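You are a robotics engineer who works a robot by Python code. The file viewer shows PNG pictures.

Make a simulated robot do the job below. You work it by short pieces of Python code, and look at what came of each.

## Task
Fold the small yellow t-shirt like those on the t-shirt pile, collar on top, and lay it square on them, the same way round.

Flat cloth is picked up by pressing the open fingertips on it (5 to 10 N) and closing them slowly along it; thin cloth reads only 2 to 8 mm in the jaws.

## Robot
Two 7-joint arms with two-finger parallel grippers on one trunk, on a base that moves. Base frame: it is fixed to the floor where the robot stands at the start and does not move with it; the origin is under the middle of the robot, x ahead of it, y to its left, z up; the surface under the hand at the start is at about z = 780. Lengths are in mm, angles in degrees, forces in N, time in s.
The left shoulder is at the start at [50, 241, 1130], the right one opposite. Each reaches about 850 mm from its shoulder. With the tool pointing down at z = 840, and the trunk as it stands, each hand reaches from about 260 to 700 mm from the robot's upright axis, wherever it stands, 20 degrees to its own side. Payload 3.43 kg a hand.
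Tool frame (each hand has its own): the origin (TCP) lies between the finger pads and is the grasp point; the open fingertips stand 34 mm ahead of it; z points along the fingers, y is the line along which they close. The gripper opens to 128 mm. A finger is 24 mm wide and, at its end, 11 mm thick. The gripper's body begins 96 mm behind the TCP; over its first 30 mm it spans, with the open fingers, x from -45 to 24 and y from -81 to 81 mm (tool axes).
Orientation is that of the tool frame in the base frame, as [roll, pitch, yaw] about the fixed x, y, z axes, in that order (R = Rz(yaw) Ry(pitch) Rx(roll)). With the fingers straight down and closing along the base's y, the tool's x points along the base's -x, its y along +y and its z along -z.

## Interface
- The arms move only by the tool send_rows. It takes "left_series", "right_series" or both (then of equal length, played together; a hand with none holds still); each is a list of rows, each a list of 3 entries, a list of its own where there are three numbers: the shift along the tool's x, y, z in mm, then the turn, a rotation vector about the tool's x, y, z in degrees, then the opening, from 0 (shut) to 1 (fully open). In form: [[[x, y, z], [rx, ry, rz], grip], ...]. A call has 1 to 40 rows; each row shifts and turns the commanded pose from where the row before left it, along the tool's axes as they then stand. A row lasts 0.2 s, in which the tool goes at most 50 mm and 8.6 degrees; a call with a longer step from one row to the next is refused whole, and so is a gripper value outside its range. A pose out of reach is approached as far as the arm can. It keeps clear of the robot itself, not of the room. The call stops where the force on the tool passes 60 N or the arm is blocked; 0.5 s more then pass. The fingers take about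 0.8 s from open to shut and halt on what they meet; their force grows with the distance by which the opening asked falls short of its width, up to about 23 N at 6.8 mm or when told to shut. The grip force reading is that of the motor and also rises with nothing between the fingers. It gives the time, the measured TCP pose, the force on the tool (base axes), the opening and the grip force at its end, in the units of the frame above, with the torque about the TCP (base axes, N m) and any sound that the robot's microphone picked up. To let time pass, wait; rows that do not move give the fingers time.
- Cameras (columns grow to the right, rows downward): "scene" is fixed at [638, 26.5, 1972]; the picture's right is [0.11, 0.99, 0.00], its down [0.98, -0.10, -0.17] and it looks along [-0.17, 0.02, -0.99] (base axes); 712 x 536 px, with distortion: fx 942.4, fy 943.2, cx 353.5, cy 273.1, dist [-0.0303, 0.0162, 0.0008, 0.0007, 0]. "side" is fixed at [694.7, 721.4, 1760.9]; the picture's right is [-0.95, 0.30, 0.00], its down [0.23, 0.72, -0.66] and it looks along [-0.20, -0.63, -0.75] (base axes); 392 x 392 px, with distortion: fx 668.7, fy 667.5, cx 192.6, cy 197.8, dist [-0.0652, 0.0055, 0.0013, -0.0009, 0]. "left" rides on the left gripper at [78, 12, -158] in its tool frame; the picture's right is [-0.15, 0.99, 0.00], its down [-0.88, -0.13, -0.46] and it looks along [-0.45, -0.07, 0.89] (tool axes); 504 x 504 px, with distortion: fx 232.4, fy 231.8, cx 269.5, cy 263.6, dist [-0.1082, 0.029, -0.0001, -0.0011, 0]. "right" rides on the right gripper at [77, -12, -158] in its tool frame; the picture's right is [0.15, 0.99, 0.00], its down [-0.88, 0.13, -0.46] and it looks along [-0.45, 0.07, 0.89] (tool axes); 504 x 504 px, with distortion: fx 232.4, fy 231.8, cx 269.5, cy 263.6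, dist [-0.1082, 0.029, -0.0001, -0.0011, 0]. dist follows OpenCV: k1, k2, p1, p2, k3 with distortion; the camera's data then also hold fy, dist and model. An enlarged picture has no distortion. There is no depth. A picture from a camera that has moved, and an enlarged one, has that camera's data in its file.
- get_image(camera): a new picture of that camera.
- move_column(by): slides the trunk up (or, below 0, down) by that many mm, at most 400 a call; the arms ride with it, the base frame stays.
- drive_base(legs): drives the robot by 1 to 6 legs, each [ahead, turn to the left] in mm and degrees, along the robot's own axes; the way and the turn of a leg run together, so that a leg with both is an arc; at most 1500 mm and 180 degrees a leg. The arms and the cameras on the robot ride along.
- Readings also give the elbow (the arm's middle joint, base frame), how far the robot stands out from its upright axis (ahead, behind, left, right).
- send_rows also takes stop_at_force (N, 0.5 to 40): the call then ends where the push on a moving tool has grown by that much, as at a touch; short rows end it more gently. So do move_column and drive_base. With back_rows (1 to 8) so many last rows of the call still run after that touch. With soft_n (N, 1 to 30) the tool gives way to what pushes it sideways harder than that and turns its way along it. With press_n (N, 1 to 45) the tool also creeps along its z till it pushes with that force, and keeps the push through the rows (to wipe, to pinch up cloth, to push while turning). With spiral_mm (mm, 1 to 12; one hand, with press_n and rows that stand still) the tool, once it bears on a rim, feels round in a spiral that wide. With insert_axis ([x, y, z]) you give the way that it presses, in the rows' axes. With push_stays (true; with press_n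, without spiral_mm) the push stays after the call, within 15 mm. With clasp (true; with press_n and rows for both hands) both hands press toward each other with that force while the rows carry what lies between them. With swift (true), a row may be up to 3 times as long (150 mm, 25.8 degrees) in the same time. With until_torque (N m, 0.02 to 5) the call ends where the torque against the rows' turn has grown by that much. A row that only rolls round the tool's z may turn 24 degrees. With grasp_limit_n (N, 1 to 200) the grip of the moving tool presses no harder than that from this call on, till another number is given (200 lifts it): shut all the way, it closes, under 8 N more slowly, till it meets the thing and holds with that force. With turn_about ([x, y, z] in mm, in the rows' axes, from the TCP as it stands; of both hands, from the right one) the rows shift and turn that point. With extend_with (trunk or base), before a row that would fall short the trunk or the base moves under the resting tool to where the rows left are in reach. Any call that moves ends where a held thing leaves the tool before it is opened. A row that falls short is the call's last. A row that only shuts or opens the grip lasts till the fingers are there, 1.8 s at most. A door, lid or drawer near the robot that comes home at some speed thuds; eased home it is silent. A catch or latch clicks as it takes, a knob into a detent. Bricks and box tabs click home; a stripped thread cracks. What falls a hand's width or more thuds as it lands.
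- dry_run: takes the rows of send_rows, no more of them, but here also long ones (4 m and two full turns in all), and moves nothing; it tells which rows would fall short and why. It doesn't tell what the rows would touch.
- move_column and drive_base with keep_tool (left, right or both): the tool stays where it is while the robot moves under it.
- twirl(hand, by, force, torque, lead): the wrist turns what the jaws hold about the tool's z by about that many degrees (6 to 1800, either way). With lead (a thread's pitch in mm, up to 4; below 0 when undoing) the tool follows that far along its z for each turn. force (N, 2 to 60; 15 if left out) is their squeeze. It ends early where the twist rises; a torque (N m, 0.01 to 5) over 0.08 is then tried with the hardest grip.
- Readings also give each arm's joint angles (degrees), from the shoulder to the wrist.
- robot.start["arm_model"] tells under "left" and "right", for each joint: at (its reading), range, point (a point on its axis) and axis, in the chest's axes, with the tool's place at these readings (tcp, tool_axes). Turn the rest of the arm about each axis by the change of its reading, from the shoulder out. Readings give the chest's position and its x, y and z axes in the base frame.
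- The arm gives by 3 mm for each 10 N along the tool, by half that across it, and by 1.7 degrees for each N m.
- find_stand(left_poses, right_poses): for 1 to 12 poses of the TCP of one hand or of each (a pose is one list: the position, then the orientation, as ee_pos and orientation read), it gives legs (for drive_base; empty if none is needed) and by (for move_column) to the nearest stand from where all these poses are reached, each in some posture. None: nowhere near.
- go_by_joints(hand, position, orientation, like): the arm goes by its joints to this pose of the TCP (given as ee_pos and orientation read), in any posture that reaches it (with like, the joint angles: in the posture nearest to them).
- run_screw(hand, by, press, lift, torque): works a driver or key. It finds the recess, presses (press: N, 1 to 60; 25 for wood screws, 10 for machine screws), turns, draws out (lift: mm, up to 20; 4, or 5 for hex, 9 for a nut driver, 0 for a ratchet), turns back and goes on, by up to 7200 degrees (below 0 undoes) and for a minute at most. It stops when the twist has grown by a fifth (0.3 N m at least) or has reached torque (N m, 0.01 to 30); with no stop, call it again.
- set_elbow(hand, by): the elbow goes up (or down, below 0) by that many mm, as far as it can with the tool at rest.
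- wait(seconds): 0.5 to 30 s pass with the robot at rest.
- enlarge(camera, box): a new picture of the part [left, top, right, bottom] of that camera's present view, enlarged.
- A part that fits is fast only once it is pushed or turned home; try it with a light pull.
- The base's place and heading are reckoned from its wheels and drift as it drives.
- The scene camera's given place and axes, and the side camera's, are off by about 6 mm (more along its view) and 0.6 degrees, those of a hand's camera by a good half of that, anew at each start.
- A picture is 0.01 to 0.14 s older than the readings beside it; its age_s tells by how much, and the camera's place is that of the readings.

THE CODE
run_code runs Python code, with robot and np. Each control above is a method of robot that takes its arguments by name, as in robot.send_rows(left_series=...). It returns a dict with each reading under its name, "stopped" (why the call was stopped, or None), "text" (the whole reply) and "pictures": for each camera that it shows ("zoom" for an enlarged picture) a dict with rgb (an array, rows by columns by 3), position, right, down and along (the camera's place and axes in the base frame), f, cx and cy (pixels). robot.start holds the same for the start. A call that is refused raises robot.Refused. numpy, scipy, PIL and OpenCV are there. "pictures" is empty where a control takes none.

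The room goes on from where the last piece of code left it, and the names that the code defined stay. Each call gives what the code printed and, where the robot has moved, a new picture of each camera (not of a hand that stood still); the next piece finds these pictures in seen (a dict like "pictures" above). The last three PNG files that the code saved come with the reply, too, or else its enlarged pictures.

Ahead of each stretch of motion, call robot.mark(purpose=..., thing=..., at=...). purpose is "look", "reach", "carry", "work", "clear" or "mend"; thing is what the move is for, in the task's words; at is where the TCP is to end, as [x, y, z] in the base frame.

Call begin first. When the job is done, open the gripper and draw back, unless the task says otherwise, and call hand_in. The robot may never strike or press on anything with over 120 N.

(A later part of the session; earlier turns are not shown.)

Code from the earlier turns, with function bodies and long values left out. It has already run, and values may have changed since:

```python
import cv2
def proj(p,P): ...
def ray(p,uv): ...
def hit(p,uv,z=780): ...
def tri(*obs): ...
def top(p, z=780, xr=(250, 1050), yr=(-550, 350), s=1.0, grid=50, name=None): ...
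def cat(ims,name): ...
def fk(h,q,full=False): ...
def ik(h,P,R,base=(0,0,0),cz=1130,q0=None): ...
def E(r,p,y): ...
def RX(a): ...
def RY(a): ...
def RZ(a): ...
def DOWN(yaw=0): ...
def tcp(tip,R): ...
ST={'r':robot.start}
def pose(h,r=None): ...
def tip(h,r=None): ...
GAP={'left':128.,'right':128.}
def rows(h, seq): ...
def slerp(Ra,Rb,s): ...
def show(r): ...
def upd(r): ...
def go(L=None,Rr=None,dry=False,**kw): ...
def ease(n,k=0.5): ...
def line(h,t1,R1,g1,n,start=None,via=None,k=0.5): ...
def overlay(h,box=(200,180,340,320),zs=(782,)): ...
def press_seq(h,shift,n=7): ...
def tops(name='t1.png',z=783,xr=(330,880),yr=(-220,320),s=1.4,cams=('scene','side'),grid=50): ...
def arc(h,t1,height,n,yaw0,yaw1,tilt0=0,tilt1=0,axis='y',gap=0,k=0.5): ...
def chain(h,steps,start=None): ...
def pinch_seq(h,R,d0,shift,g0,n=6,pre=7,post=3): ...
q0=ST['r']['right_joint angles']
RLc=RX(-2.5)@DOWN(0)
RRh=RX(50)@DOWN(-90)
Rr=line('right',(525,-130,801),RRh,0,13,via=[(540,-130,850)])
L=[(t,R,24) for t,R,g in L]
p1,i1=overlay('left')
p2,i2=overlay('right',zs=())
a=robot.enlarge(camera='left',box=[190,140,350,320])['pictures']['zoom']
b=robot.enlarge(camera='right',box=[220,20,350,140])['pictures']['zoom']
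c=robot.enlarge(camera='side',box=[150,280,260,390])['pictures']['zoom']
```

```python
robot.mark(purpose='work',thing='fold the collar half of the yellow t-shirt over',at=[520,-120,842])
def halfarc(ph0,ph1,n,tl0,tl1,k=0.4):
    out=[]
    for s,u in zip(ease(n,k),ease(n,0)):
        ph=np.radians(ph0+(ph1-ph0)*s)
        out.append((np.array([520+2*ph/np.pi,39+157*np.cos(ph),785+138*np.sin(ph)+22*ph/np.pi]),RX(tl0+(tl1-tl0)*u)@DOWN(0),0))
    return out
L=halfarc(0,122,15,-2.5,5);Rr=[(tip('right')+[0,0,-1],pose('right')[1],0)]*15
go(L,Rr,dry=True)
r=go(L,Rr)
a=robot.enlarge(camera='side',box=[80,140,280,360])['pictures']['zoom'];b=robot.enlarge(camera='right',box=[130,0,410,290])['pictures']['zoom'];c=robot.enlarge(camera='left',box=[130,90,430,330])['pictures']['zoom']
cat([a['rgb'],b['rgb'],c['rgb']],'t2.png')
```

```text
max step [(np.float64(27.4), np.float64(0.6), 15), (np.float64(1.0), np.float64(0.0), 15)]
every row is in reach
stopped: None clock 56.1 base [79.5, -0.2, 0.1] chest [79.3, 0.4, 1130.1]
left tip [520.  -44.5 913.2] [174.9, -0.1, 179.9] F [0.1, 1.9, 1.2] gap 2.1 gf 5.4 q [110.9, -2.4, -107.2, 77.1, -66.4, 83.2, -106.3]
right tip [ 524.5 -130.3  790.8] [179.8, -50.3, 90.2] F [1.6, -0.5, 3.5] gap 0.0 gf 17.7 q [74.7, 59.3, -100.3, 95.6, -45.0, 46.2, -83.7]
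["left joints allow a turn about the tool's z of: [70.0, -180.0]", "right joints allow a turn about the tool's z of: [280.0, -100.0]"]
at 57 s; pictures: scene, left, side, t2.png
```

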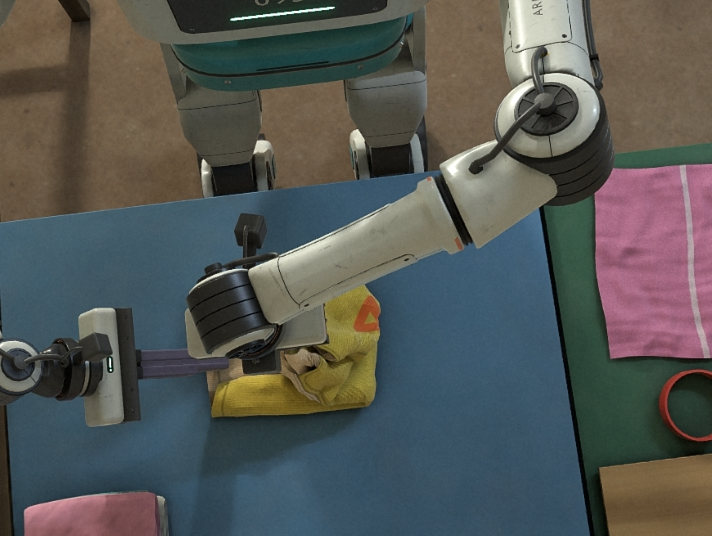

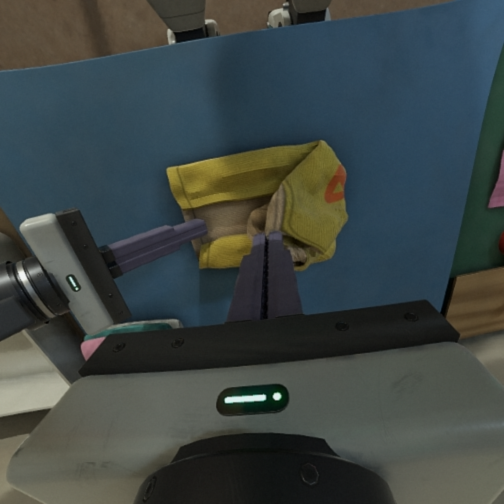

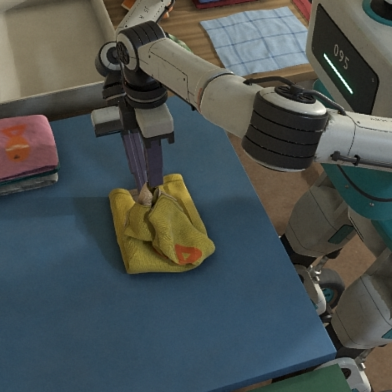

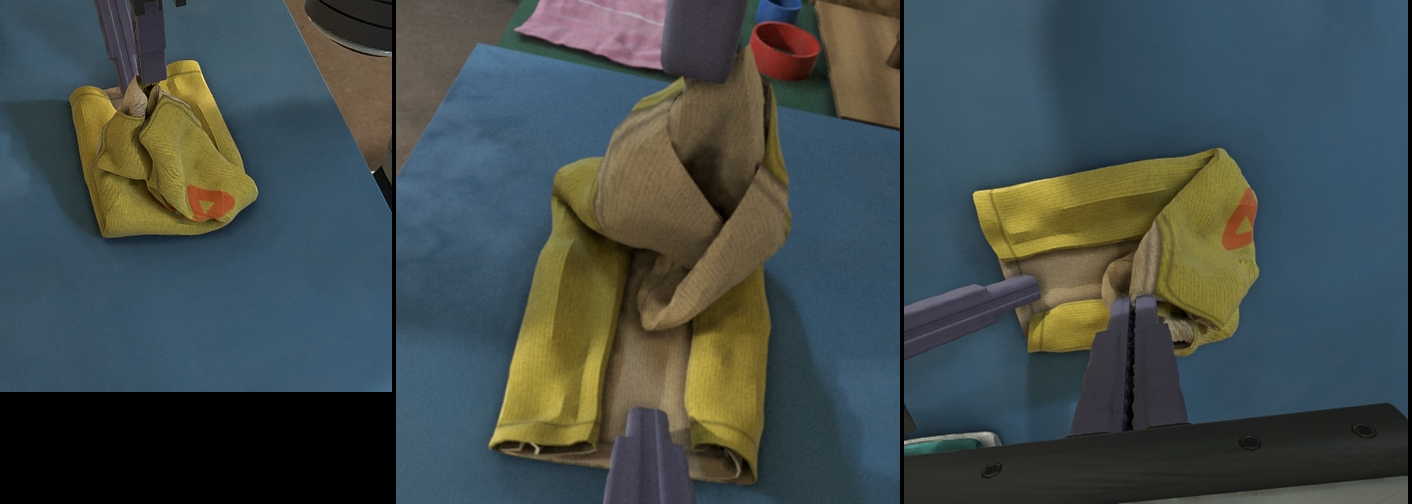

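```python
a=robot.enlarge(camera='side',box=[110,175,225,290])['pictures']['zoom'];b=robot.enlarge(camera='scene',box=[265,280,395,420])['pictures']['zoom'];c=robot.enlarge(camera='left',box=[235,130,365,280])['pictures']['zoom'];d=robot.enlarge(camera='right',box=[200,15,370,200])['pictures']['zoom']
cat([cv2.resize(a['rgb'],None,fx=1.6,fy=1.6,interpolation=cv2.INTER_CUBIC),b['rgb']],'t1.png');cat([c['rgb'],d['rgb']],'t2.png')
```

```text
at 57 s; pictures: t1.png, t2.png
```

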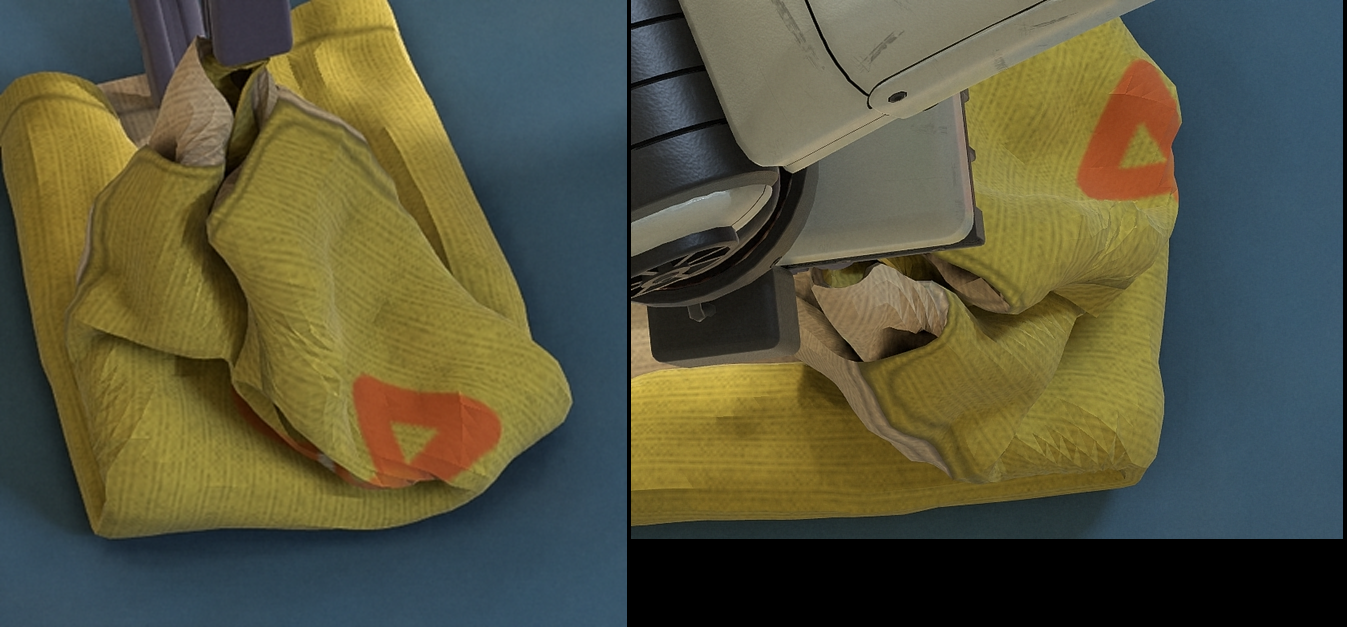

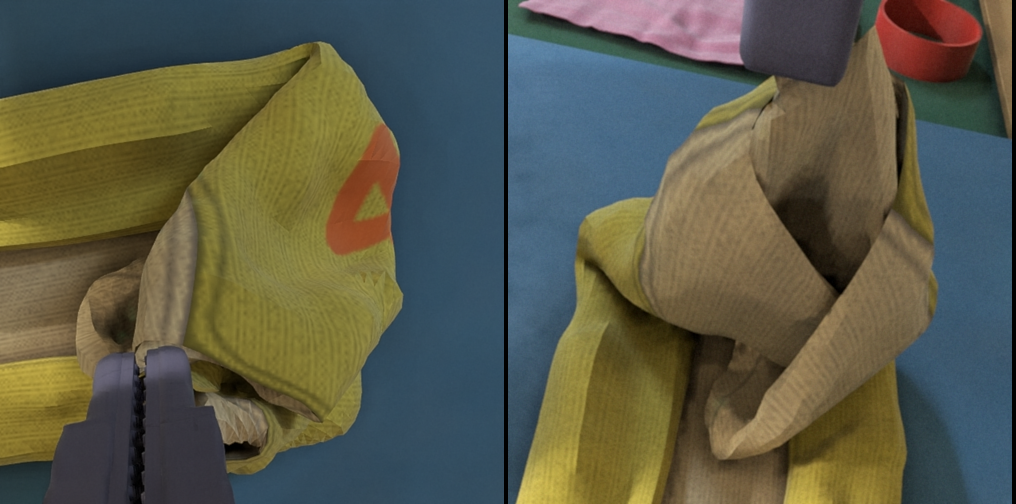

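```python
L=halfarc(122,170,12,5,0);L=[(t+[-4*(i+1)/12,0,0],R,g) for i,(t,R,g) in enumerate(L)]
tr=tip('right')
Rr=[(tr,RRh,0)]*2+line('right',(530,-235,850),RX(40)@DOWN(-90),0,10,via=[(525,-160,825)],k=0.2)
go(L,Rr,dry=True)
r=go(L,Rr)
def four():
    a=robot.enlarge(camera='side',box=[95,160,235,300])['pictures']['zoom'];b=robot.enlarge(camera='scene',box=[190,270,400,430])['pictures']['zoom']
    cat([cv2.resize(a['rgb'],None,fx=1.4,fy=1.4,interpolation=cv2.INTER_CUBIC),b['rgb']],'t1.png');return a,b
a,b=four()
c=robot.enlarge(camera='left',box=[210,110,450,350])['pictures']['zoom'];d=robot.enlarge(camera='right',box=[180,70,380,250])['pictures']['zoom'];cat([c['rgb'],d['rgb']],'t2.png')
```

```text
max step [(np.float64(11.7), np.float64(0.5), 12), (np.float64(14.1), np.float64(1.0), 12)]
every row is in reach
stopped: None clock 59.3 base [79.5, -0.2, 0.1] chest [79.6, 0.2, 1130.5]
left tip [ 518.5 -116.3  830.4] [179.9, -0.1, -180.0] F [-0.9, 0.1, 1.9] gap 2.1 gf 6.0 q [100.9, -12.3, -110.9, 67.2, -70.4, 73.5, -105.4]
right tip [ 530.5 -235.3  850. ] [-179.9, -39.9, 90.0] F [1.8, 1.3, -0.6] gap 0.0 gf 17.6 q [86.7, 68.8, -98.9, 95.2, -52.6, 64.0, -76.8]
["left joints allow a turn about the tool's z of: [60.0, -130.0]", "right joints allow a turn about the tool's z of: [260.0, -100.0]"]
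at 60 s; pictures: scene, right, left, side, t1.png, t2.png
```

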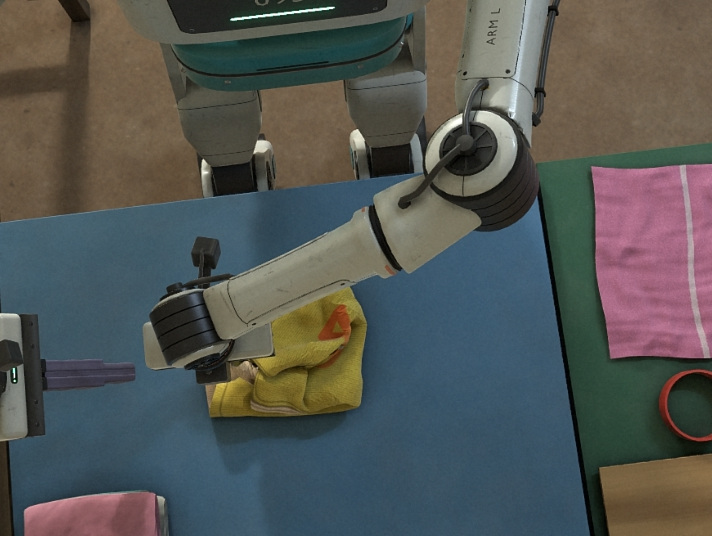

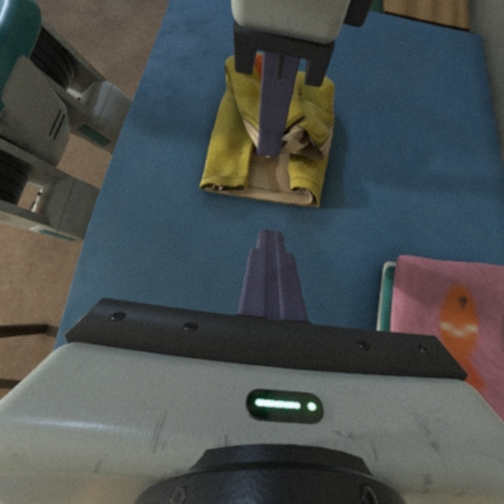

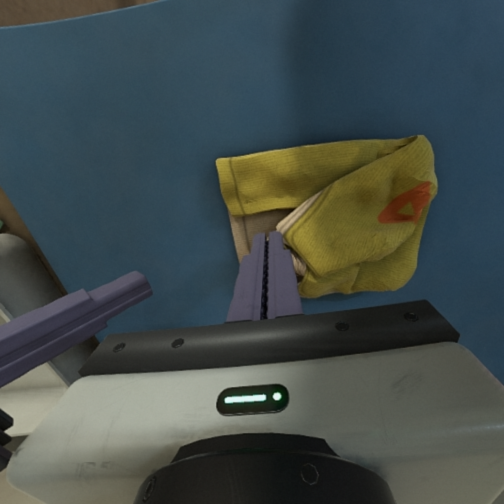

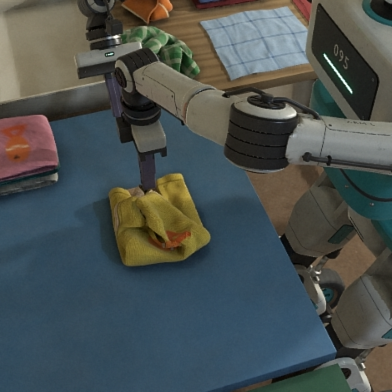

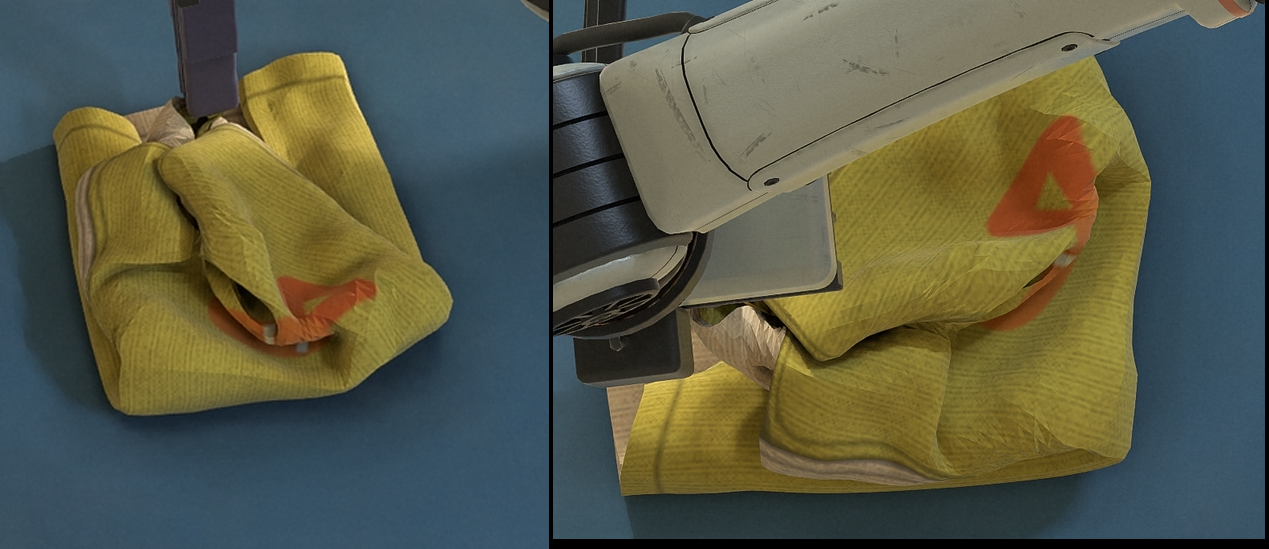

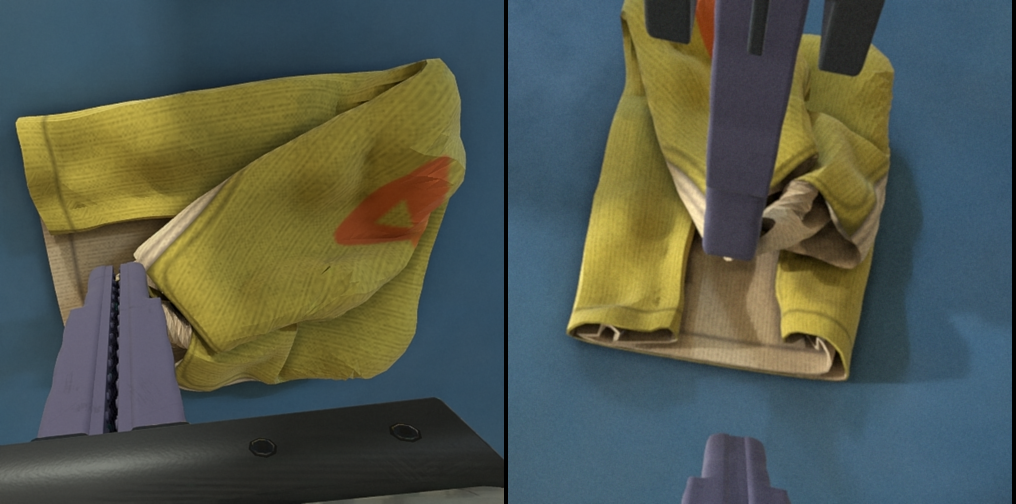

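```python
robot.mark(purpose='mend',thing='spread the pleated shoulders of the yellow t-shirt',at=[530,-70,920])
L=chain('left',[((516,-127,812),DOWN(0),0,3),((516,-130,812),DOWN(0),16,3),((525,-80,890),DOWN(0),36,6,{'via':[(516,-134,880)],'k':0.3})])
go(L,None,dry=True)
r=go(L,None)
a,b=four()
c=robot.enlarge(camera='left',box=[200,130,400,330])['pictures']['zoom'];d=robot.enlarge(camera='right',box=[190,50,360,220])['pictures']['zoom'];cat([c['rgb'],d['rgb']],'t2.png')
```

```text
max step [(np.float64(19.2), np.float64(0.0), 12)]
every row is in reach
stopped: None clock 62.5 base [79.5, -0.2, 0.1] chest [79.5, 0.1, 1129.3]
left tip [524.6 -79.2 890. ] [-179.6, 0.1, 180.0] F [-2.2, 0.1, 0.5] gap 35.9 gf 0.0 q [108.1, -4.2, -107.8, 75.0, -67.1, 76.8, -106.3]
right tip [ 530.3 -235.1  849.2] [-179.8, -39.9, 90.0] F [1.8, 1.4, -0.2] gap 0.0 gf 18.1 q [86.7, 68.8, -98.9, 95.2, -52.6, 64.0, -76.7]
["left joints allow a turn about the tool's z of: [60.0, -190.0]"]
at 62 s; pictures: scene, left, side, t1.png, t2.png
```

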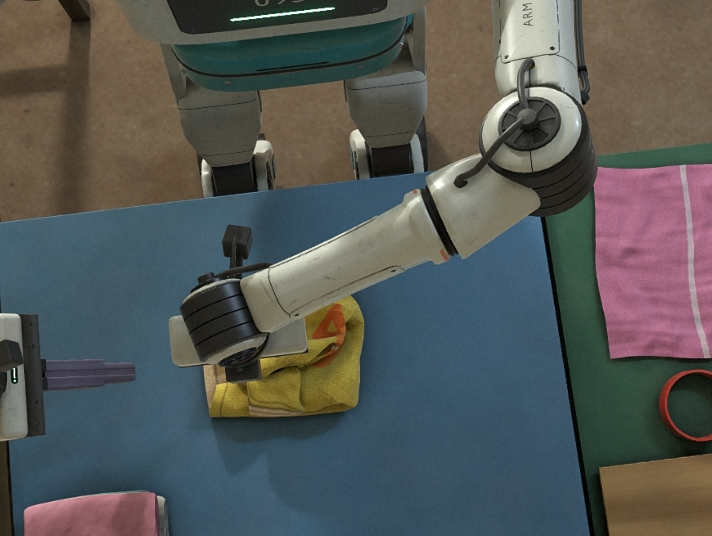

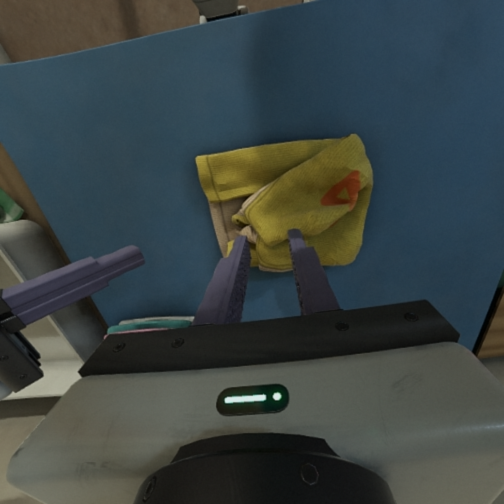

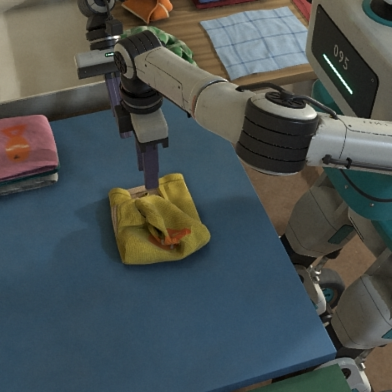

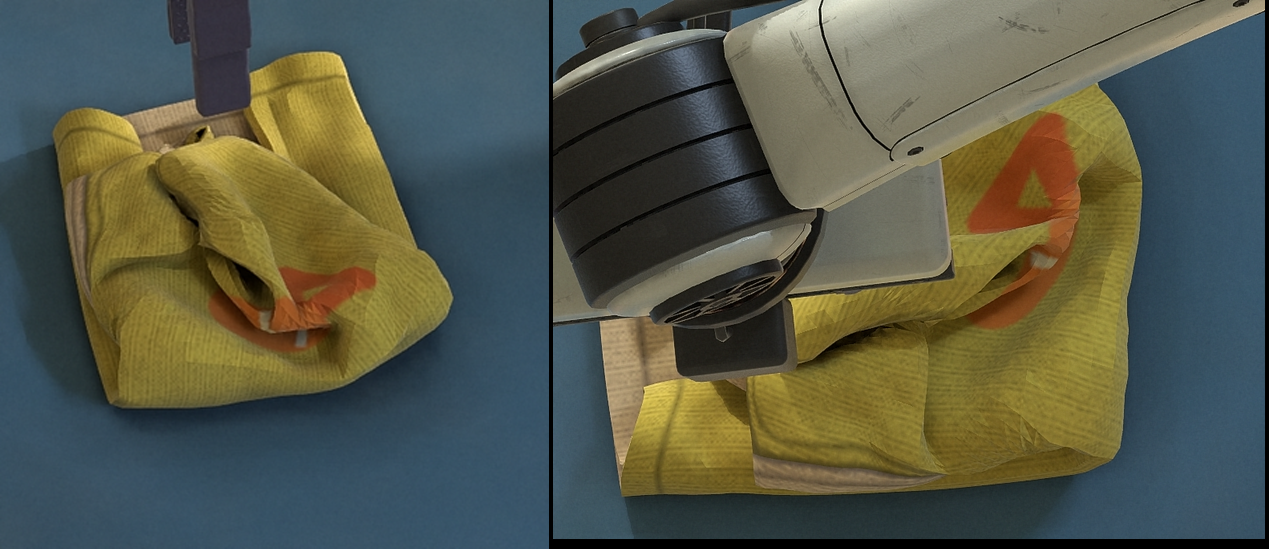

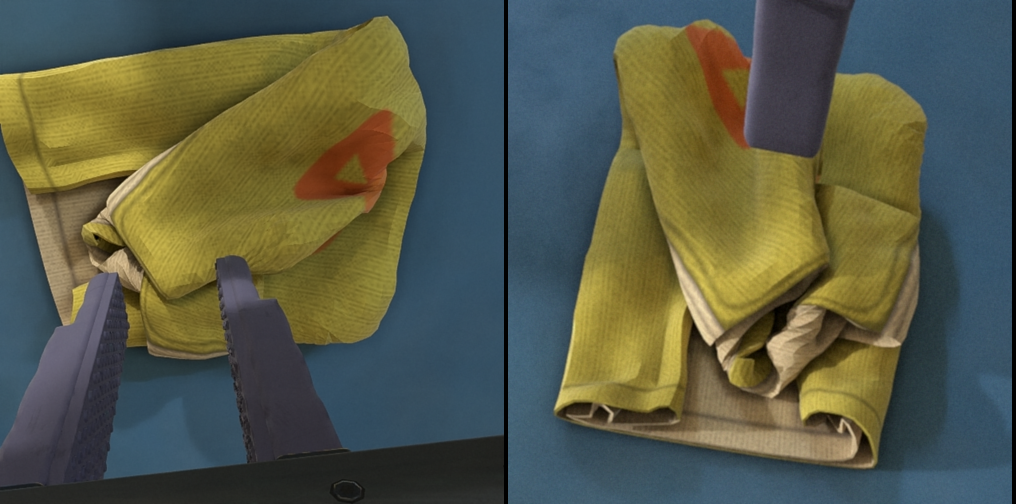

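```python
k=1.4
print('Cn',tri((c,(172,299)),(d,(321,268))),tri((c,(172,299)),(d,(321,268)),(a,(160/k,165/k))))
print('Sn',tri((c,(112,222)),(d,(214,338))))
print('Sf',tri((c,(149,340)),(d,(377,334)),(b,(200,452)),(a,(87/k,177/k))))
print('tail',tri((c,(297,195)),(b,(415,228)),(a,(280/k,270/k))))
print('far shoulder at Cn',tri((c,(140,283)),(d,(288,303))))
print('rib',tri((c,(95,240)),(d,(243,378)),(a,(204/k,132/k))))
print('far crease',tri((b,(373,335)),(d,(314,186)),(a,(195/k,258/k))))
print('near pleat mid',tri((b,(372,325)),(a,(205/k,258/k)),(c,(262,275))))
e=robot.enlarge(camera='right',box=[245,130,325,200])['pictures']['zoom'];f=robot.enlarge(camera='left',box=[222,195,302,275])['pictures']['zoom'];g=robot.enlarge(camera='side',box=[115,180,180,245])['pictures']['zoom']
cat([e['rgb'],f['rgb'],g['rgb']],'t1.png')
cat([top(c,815,(420,620),(-170,50),3,25),top(d,815,(420,620),(-170,50),3,25)],'t2.png')
```

```text
Cn (array([554.40000778, -84.56270247, 822.91979481]), [1.8, 1.8]) (array([553.68939404, -84.57039906, 823.3752119 ]), [2.2, 1.4, 1.1])
Sn (array([ 513.98004037, -110.99973569,  801.90808744]), [4.2, 4.2])
Sf (array([ 584.97943839, -100.03239848,  807.32565007]), [1.8, 1.2, 2.9, 1.1])
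tail (array([513.84013739, -14.12543965, 812.78073875]), [3.4, 3.4, 0.2])
far shoulder at Cn (array([ 543.63249481, -100.15330662,  818.18641541]), [3.4, 3.4])
rib (array([ 525.37260639, -123.41012348,  794.28444375]), [3.2, 1.8, 3.2])
far crease (array([548.8490823 , -31.17589251, 813.43144141]), [1.4, 1.8, 1.3])
near pleat mid (array([547.96940174, -32.59204898, 815.44029414]), [3.1, 3.6, 6.5])
at 62 s; pictures: t1.png, t2.png
```

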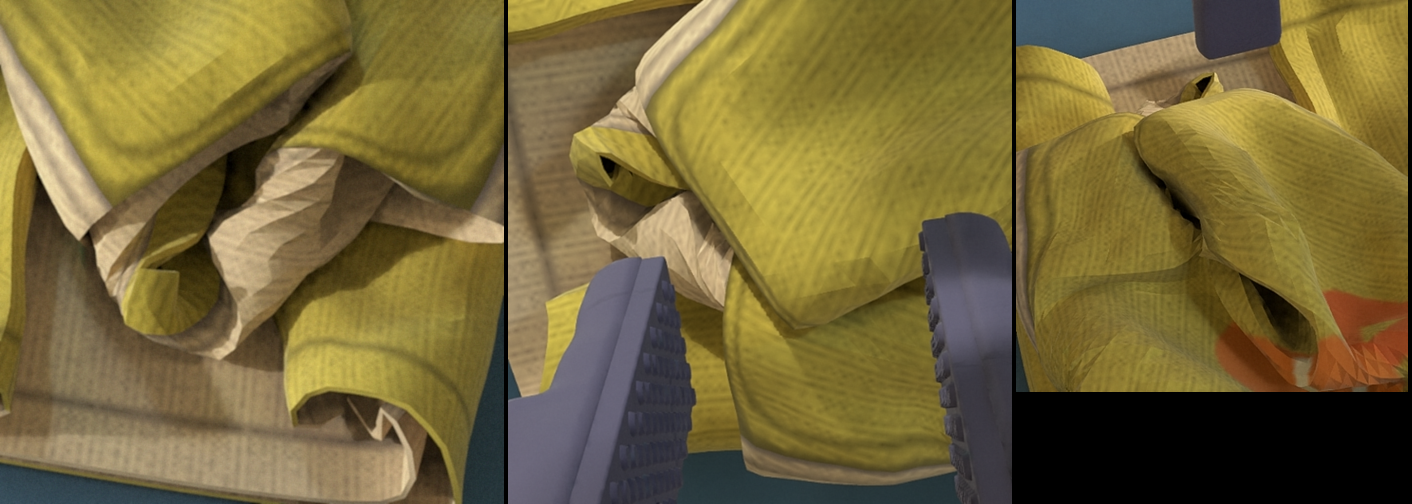

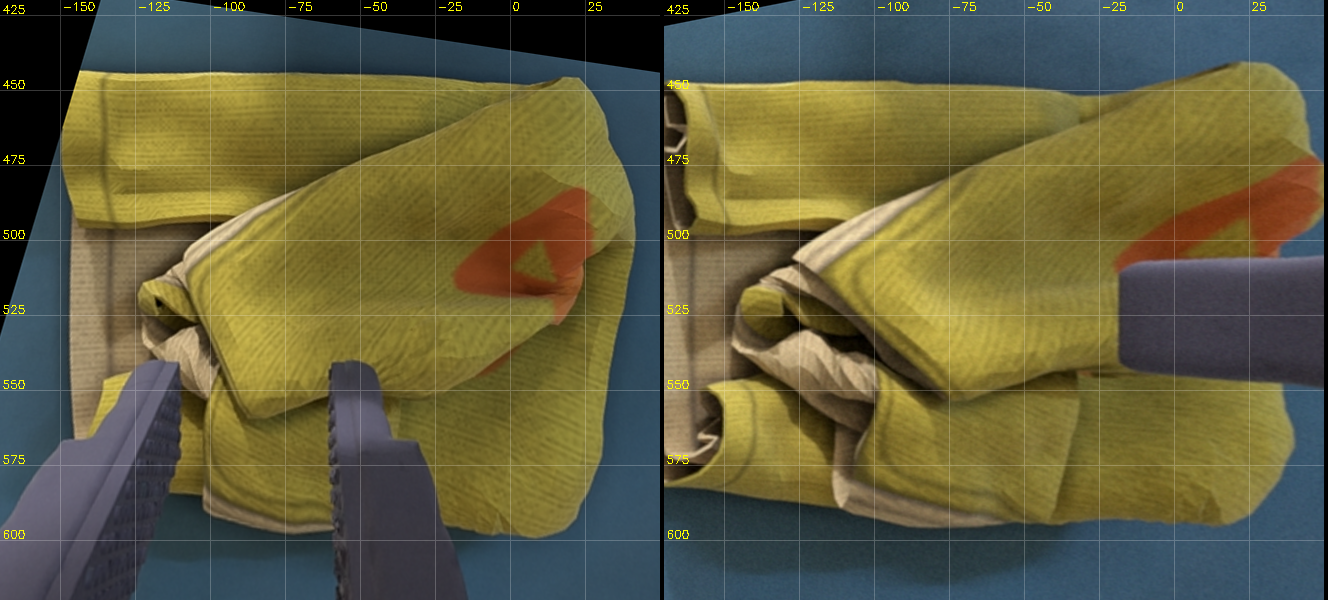

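```python
q0=ST['r']['left_joint angles']
for tl in (0,-10,-20):
    R=RY(tl)@DOWN(90);print(tl,ik('left',tcp((455,-135,815),R),R,(80,0,0),q0=q0[:6]+[0]))
L=line('left',(542.5,-78,836),DOWN(103),30,13,via=[(538,-78,880)])
L=[(t,R,30) for t,R,g in L]
go(L,None,dry=True)
r=go(L,None)
p1,i1=overlay('left',zs=(821,));e=robot.enlarge(camera='right',box=[235,100,335,200])['pictures']['zoom'];g=robot.enlarge(camera='side',box=[110,165,190,245])['pictures']['zoom']
cat([i1,e['rgb'],g['rgb']],'t1.png')
```

```text
0 (array([ 102.,  -14., -111.,   78.,  -73.,   70.,   -3.]), 0.0)
-10 (array([ 106.,  -16., -113.,   87.,  -82.,   66.,   10.]), 0.0)
-20 (array([ 109.,  -19., -114.,   94.,  -93.,   66.,   23.]), 0.0)
max step [(np.float64(6.3), np.float64(7.9), 13)]
every row is in reach
stopped: None clock 65.5 base [79.5, -0.2, 0.1] chest [79.5, 0.2, 1129.3]
left tip [542.8 -77.8 836.2] [179.8, 0.1, -77.0] F [-1.0, 0.0, 2.9] gap 30.0 gf 0.0 q [108.7, -9.7, -121.6, 69.6, -57.9, 66.6, -9.9]
right tip [ 530.3 -234.9  849.3] [-179.8, -39.9, 90.0] F [1.9, 1.5, -0.3] gap 0.0 gf 17.8 q [86.7, 68.8, -98.9, 95.2, -52.6, 64.0, -76.7]
["left joints allow a turn about the tool's z of: [160.0, -90.0]"]
at 66 s; pictures: scene, left, side, t1.png
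```

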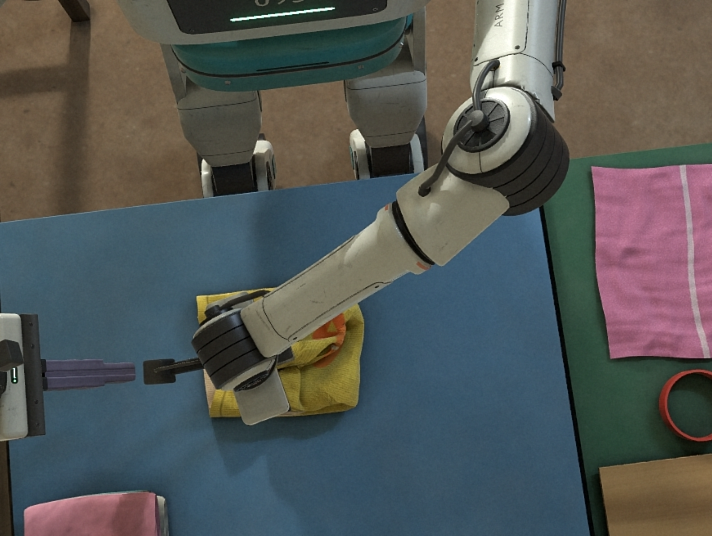

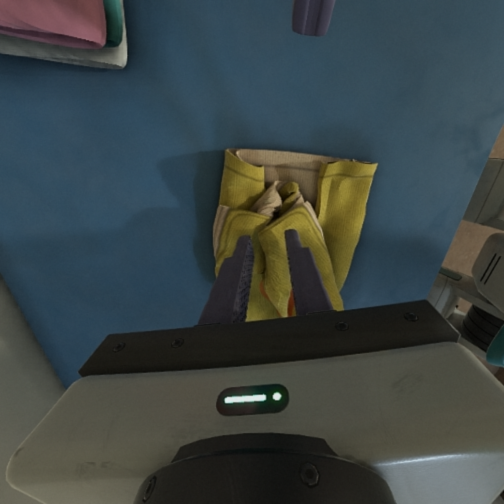

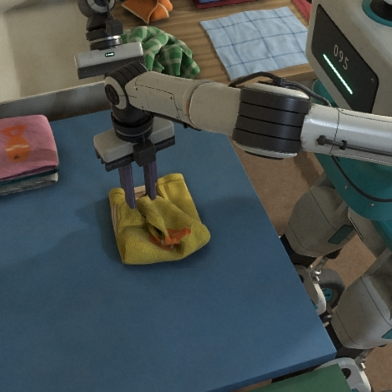

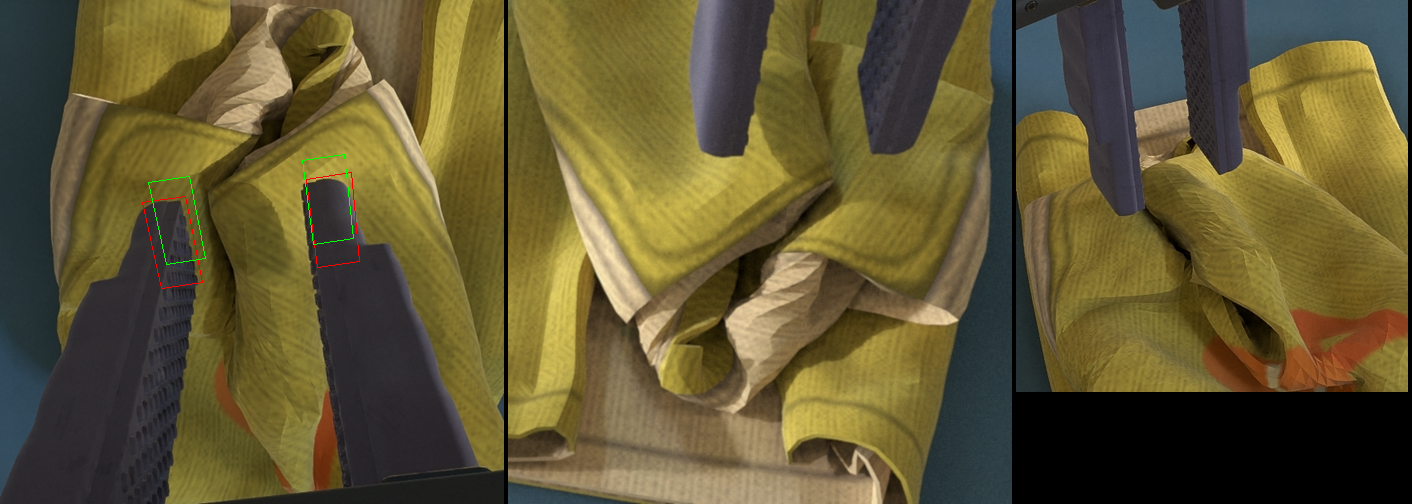

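```python
print(tip('left'),GAP)
Rn=DOWN(103);dn=np.array([.974,.225,0]);t0=np.array([541.5,-74,808.])
L=line('left',t0,Rn,30,4,k=0.3)
for i in range(1,7): L.append((t0+dn*12*min(1,(i+0.7)/6),Rn,30*(1-i/6)))
L+=[L[-1]]*3
r=go(L,None)
p1=robot.enlarge(camera='left',box=[200,160,340,300])['pictures']['zoom'];e=robot.enlarge(camera='right',box=[235,100,335,200])['pictures']['zoom'];g=robot.enlarge(camera='side',box=[110,165,190,245])['pictures']['zoom']
cat([p1['rgb'],e['rgb'],g['rgb']],'t1.png')
```

```text
[542.77101089 -77.76887777 836.20025892] {'left': 30, 'right': np.float64(0.0)}
stopped: None clock 69.0 base [79.5, -0.2, 0.1] chest [79.5, 0.2, 1129.2]
left tip [552.3 -71.2 807.6] [179.9, 0.1, -77.1] F [-1.1, 0.4, 1.3] gap 4.0 gf 22.7 q [104.0, -9.1, -121.7, 67.6, -62.0, 65.8, -10.6]
right tip [ 530.3 -234.9  849.3] [-179.8, -39.9, 90.0] F [1.9, 1.2, 0.0] gap 0.0 gf 18.1 q [86.7, 68.8, -98.9, 95.2, -52.6, 64.0, -76.7]
["left joints allow a turn about the tool's z of: [160.0, -120.0]"]
at 69 s; pictures: scene, left, side, t1.png
```

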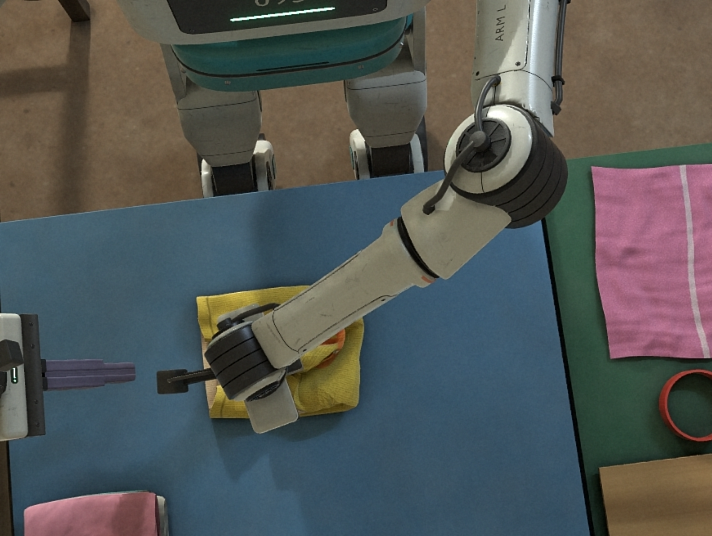

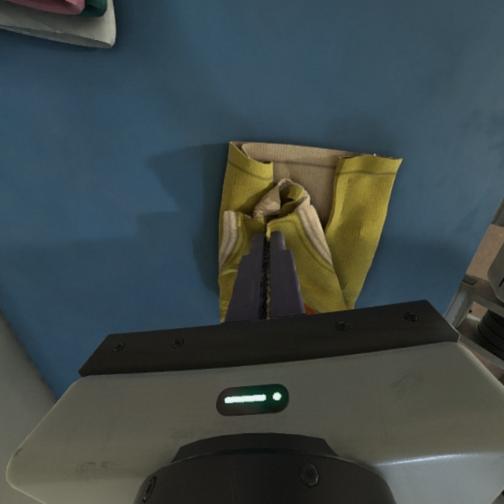

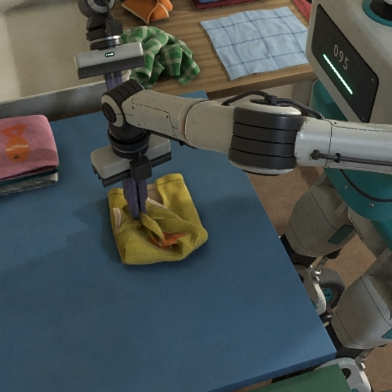

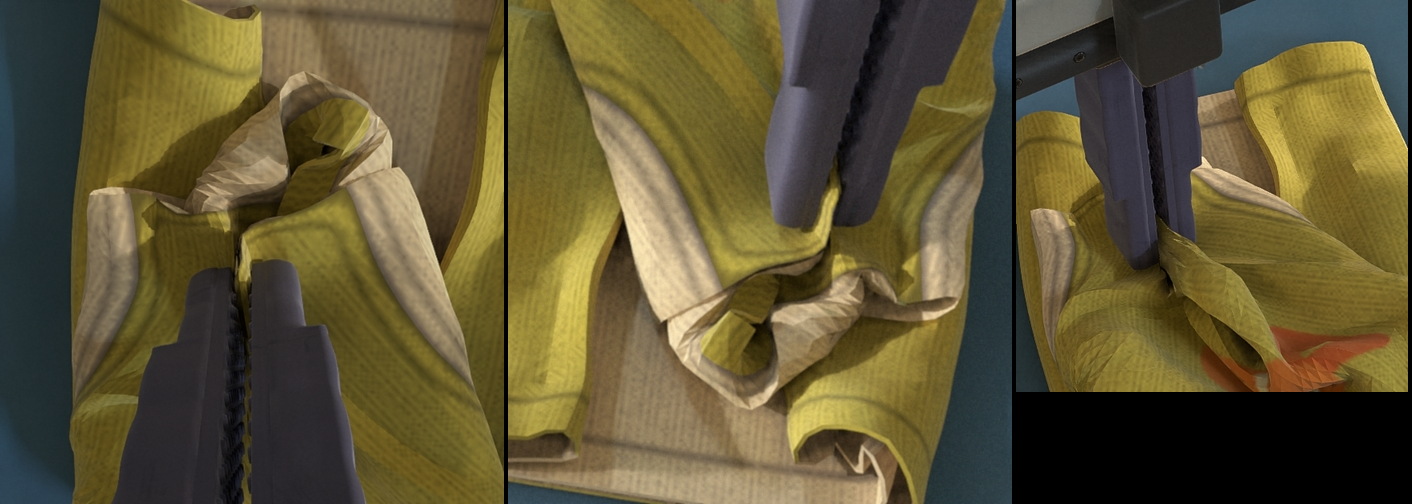

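```python
robot.mark(purpose='mend',thing='turn the near shoulder of the yellow t-shirt outward',at=[458,-120,855])
L=line('left',(460,-119,822),RY(-8)@DOWN(90),0,12,via=[(545,-80,860),(485,-115,855)],k=0.4)
go(L,None,dry=True)
r=go(L,None)
a,b=four()
c=robot.enlarge(camera='left',box=[100,130,340,330])['pictures']['zoom'];d=robot.enlarge(camera='right',box=[180,50,360,220])['pictures']['zoom'];cat([c['rgb'],d['rgb']],'t2.png')
```

```text
max step [(np.float64(13.7), np.float64(1.3), 12)]
every row is in reach
stopped: None clock 71.9 base [79.5, -0.2, 0.1] chest [79.5, 0.2, 1130.0]
left tip [ 460.4 -119.4  822.3] [-172.0, -0.2, -90.0] F [-0.4, 1.9, 3.0] gap 4.0 gf 22.9 q [112.2, -14.8, -117.6, 88.1, -73.0, 60.0, 4.9]
right tip [ 530.3 -235.   849.2] [-179.8, -39.9, 90.0] F [2.1, 1.2, 0.2] gap 0.0 gf 18.3 q [86.6, 68.8, -99.0, 95.2, -52.6, 64.0, -76.8]
["left joints allow a turn about the tool's z of: [180.0, -30.0]"]
at 73 s; pictures: scene, left, side, t1.png, t2.png
```

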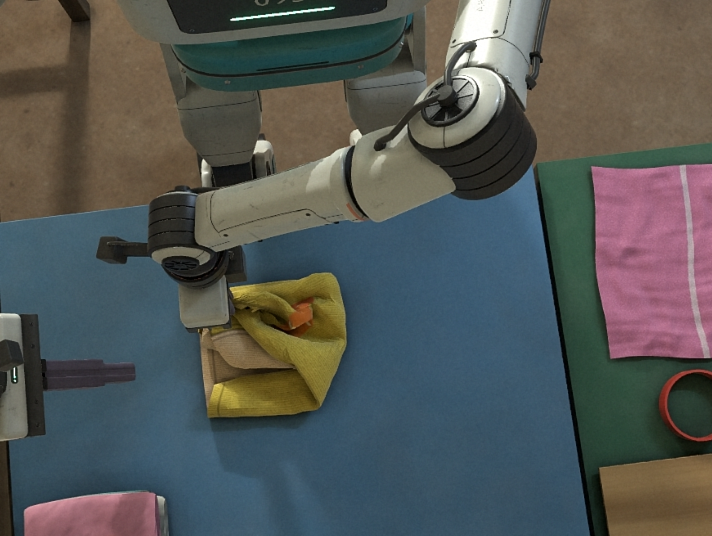

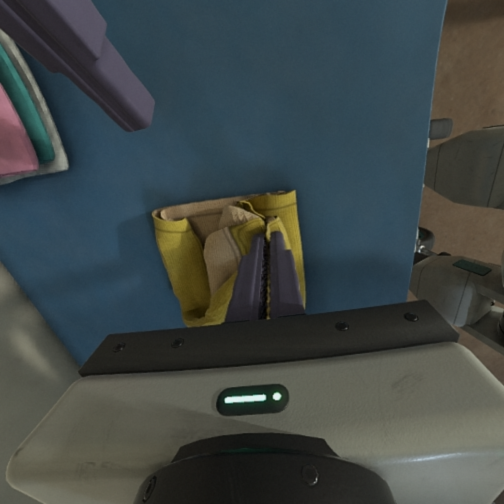

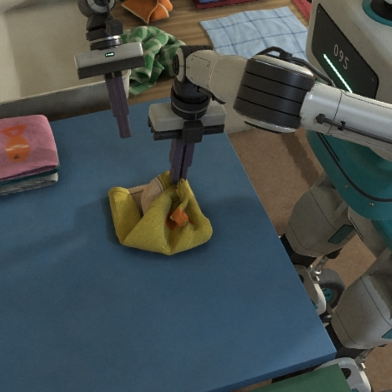

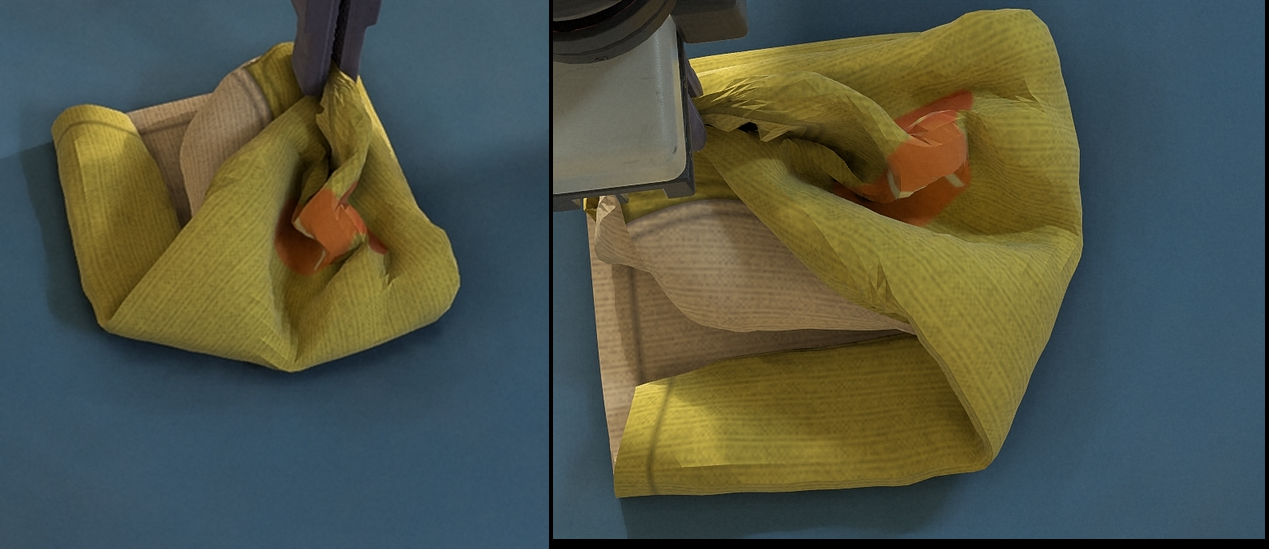

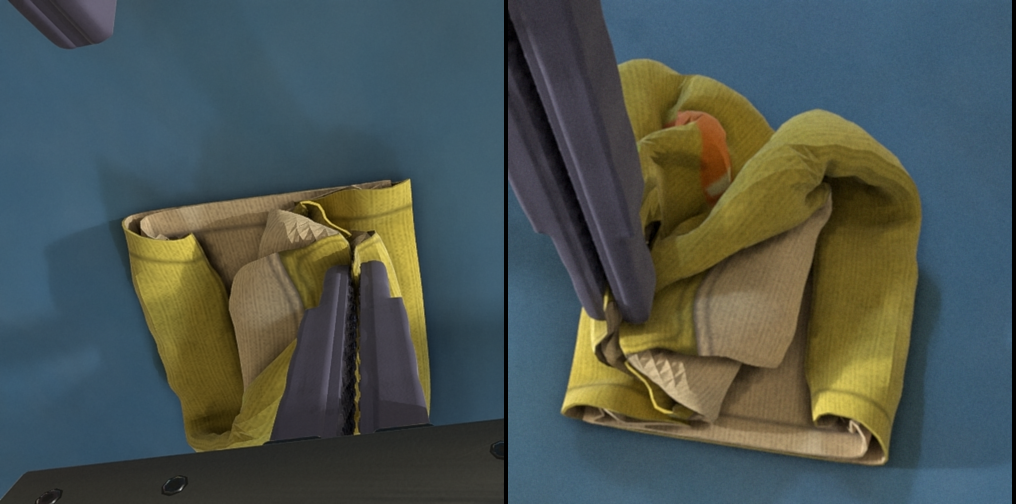

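```python
c=robot.enlarge(camera='left',box=[200,180,310,290])['pictures']['zoom'];d=robot.enlarge(camera='right',box=[192,130,292,215])['pictures']['zoom'];e=robot.enlarge(camera='side',box=[135,160,205,230])['pictures']['zoom']
f=robot.enlarge(camera='scene',box=[195,280,305,380])['pictures']['zoom']
cat([c['rgb'],d['rgb']],'t1.png');cat([e['rgb'],f['rgb']],'t2.png')
```

```text
at 73 s; pictures: t1.png, t2.png
```

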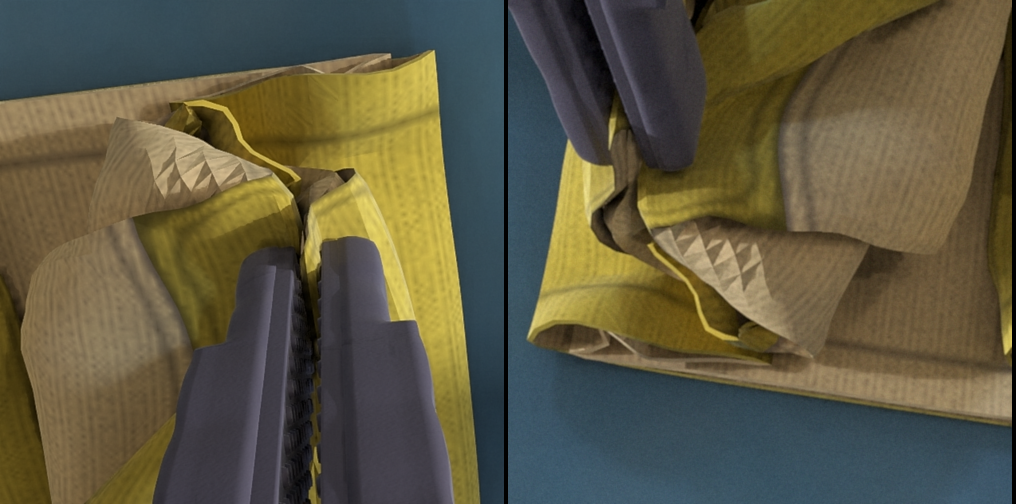

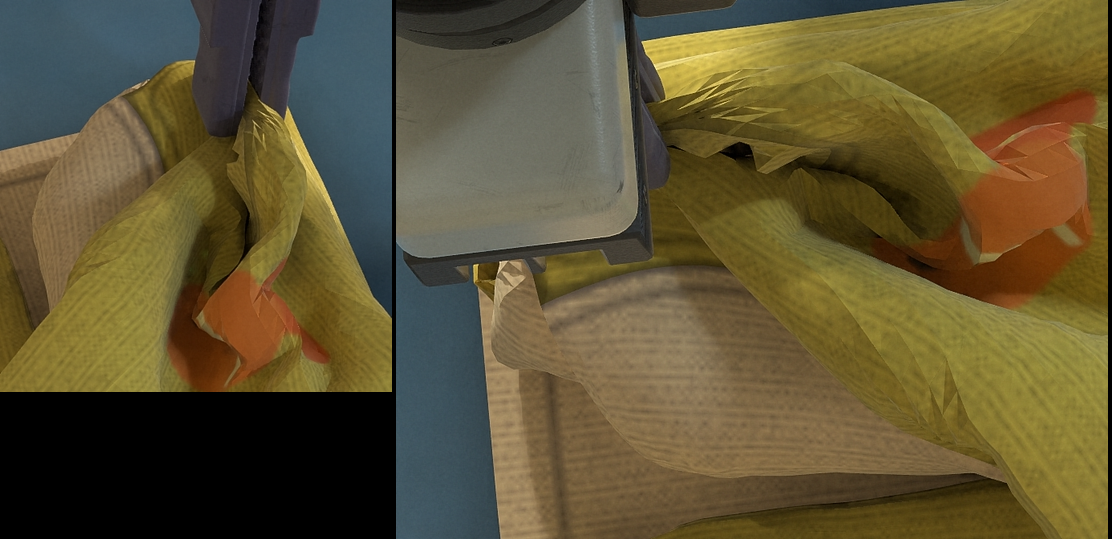

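```python
print('Sf',tri((c,(135,222)),(d,(281,232)),(e,(127,97))))
print('sleeve corner',tri((c,(36,268)),(d,(437,250))))
print('collar piece',tri((c,(118,119)),(d,(305,356))))
print('seam mid',tri((c,(186,335)),(d,(278,110))))
cat([top(c,802,(420,600),(-170,-20),3.5,25),top(d,802,(420,600),(-170,-20),3.5,25)],'t1.png')
q0=ST['r']['right_joint angles']
for t,R in (((515,-112,795),RY(30)@DOWN(180)),((640,-115,830),RY(10)@DOWN(180)),((650,20,960),DOWN(180)),((650,175,800),RX(25)@RY(-15)@DOWN(180))):
    print(t,R[:,2].round(2),ik('right',tcp(t,R),R,(80,0,0),q0=[90,30,-100,80,-70,80,60]))
```

```text
Sf (array([ 496.05113195, -137.45550405,  818.49249598]), [0.9, 0.9, 0.2])
sleeve corner (array([ 532.80187704, -120.25024907,  794.62975429]), [0.6, 0.6])
collar piece (array([ 504.27356269, -152.78519435,  792.61491833]), [1.0, 1.0])
seam mid (array([ 490.61688999, -112.33114071,  823.74116484]), [1.4, 1.4])
(515, -112, 795) [-0.5  -0.   -0.87] (array([  85.,   16., -102.,   61.,  -66.,   97.,   44.]), 0.0)
(640, -115, 830) [-0.17 -0.   -0.98] (array([  92.,   11., -103.,   49.,  -74.,   90.,   37.]), 0.0)
(650, 20, 960) [-0. -0. -1.] (array([104.,  -8., -99.,  38., -73.,  94.,  45.]), 0.0)
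(650, 175, 800) [ 0.26  0.41 -0.88] (array([  85.,   -6., -102.,   58.,  -92.,   49.,   70.]), 0.0)
at 73 s; pictures: t1.png
```

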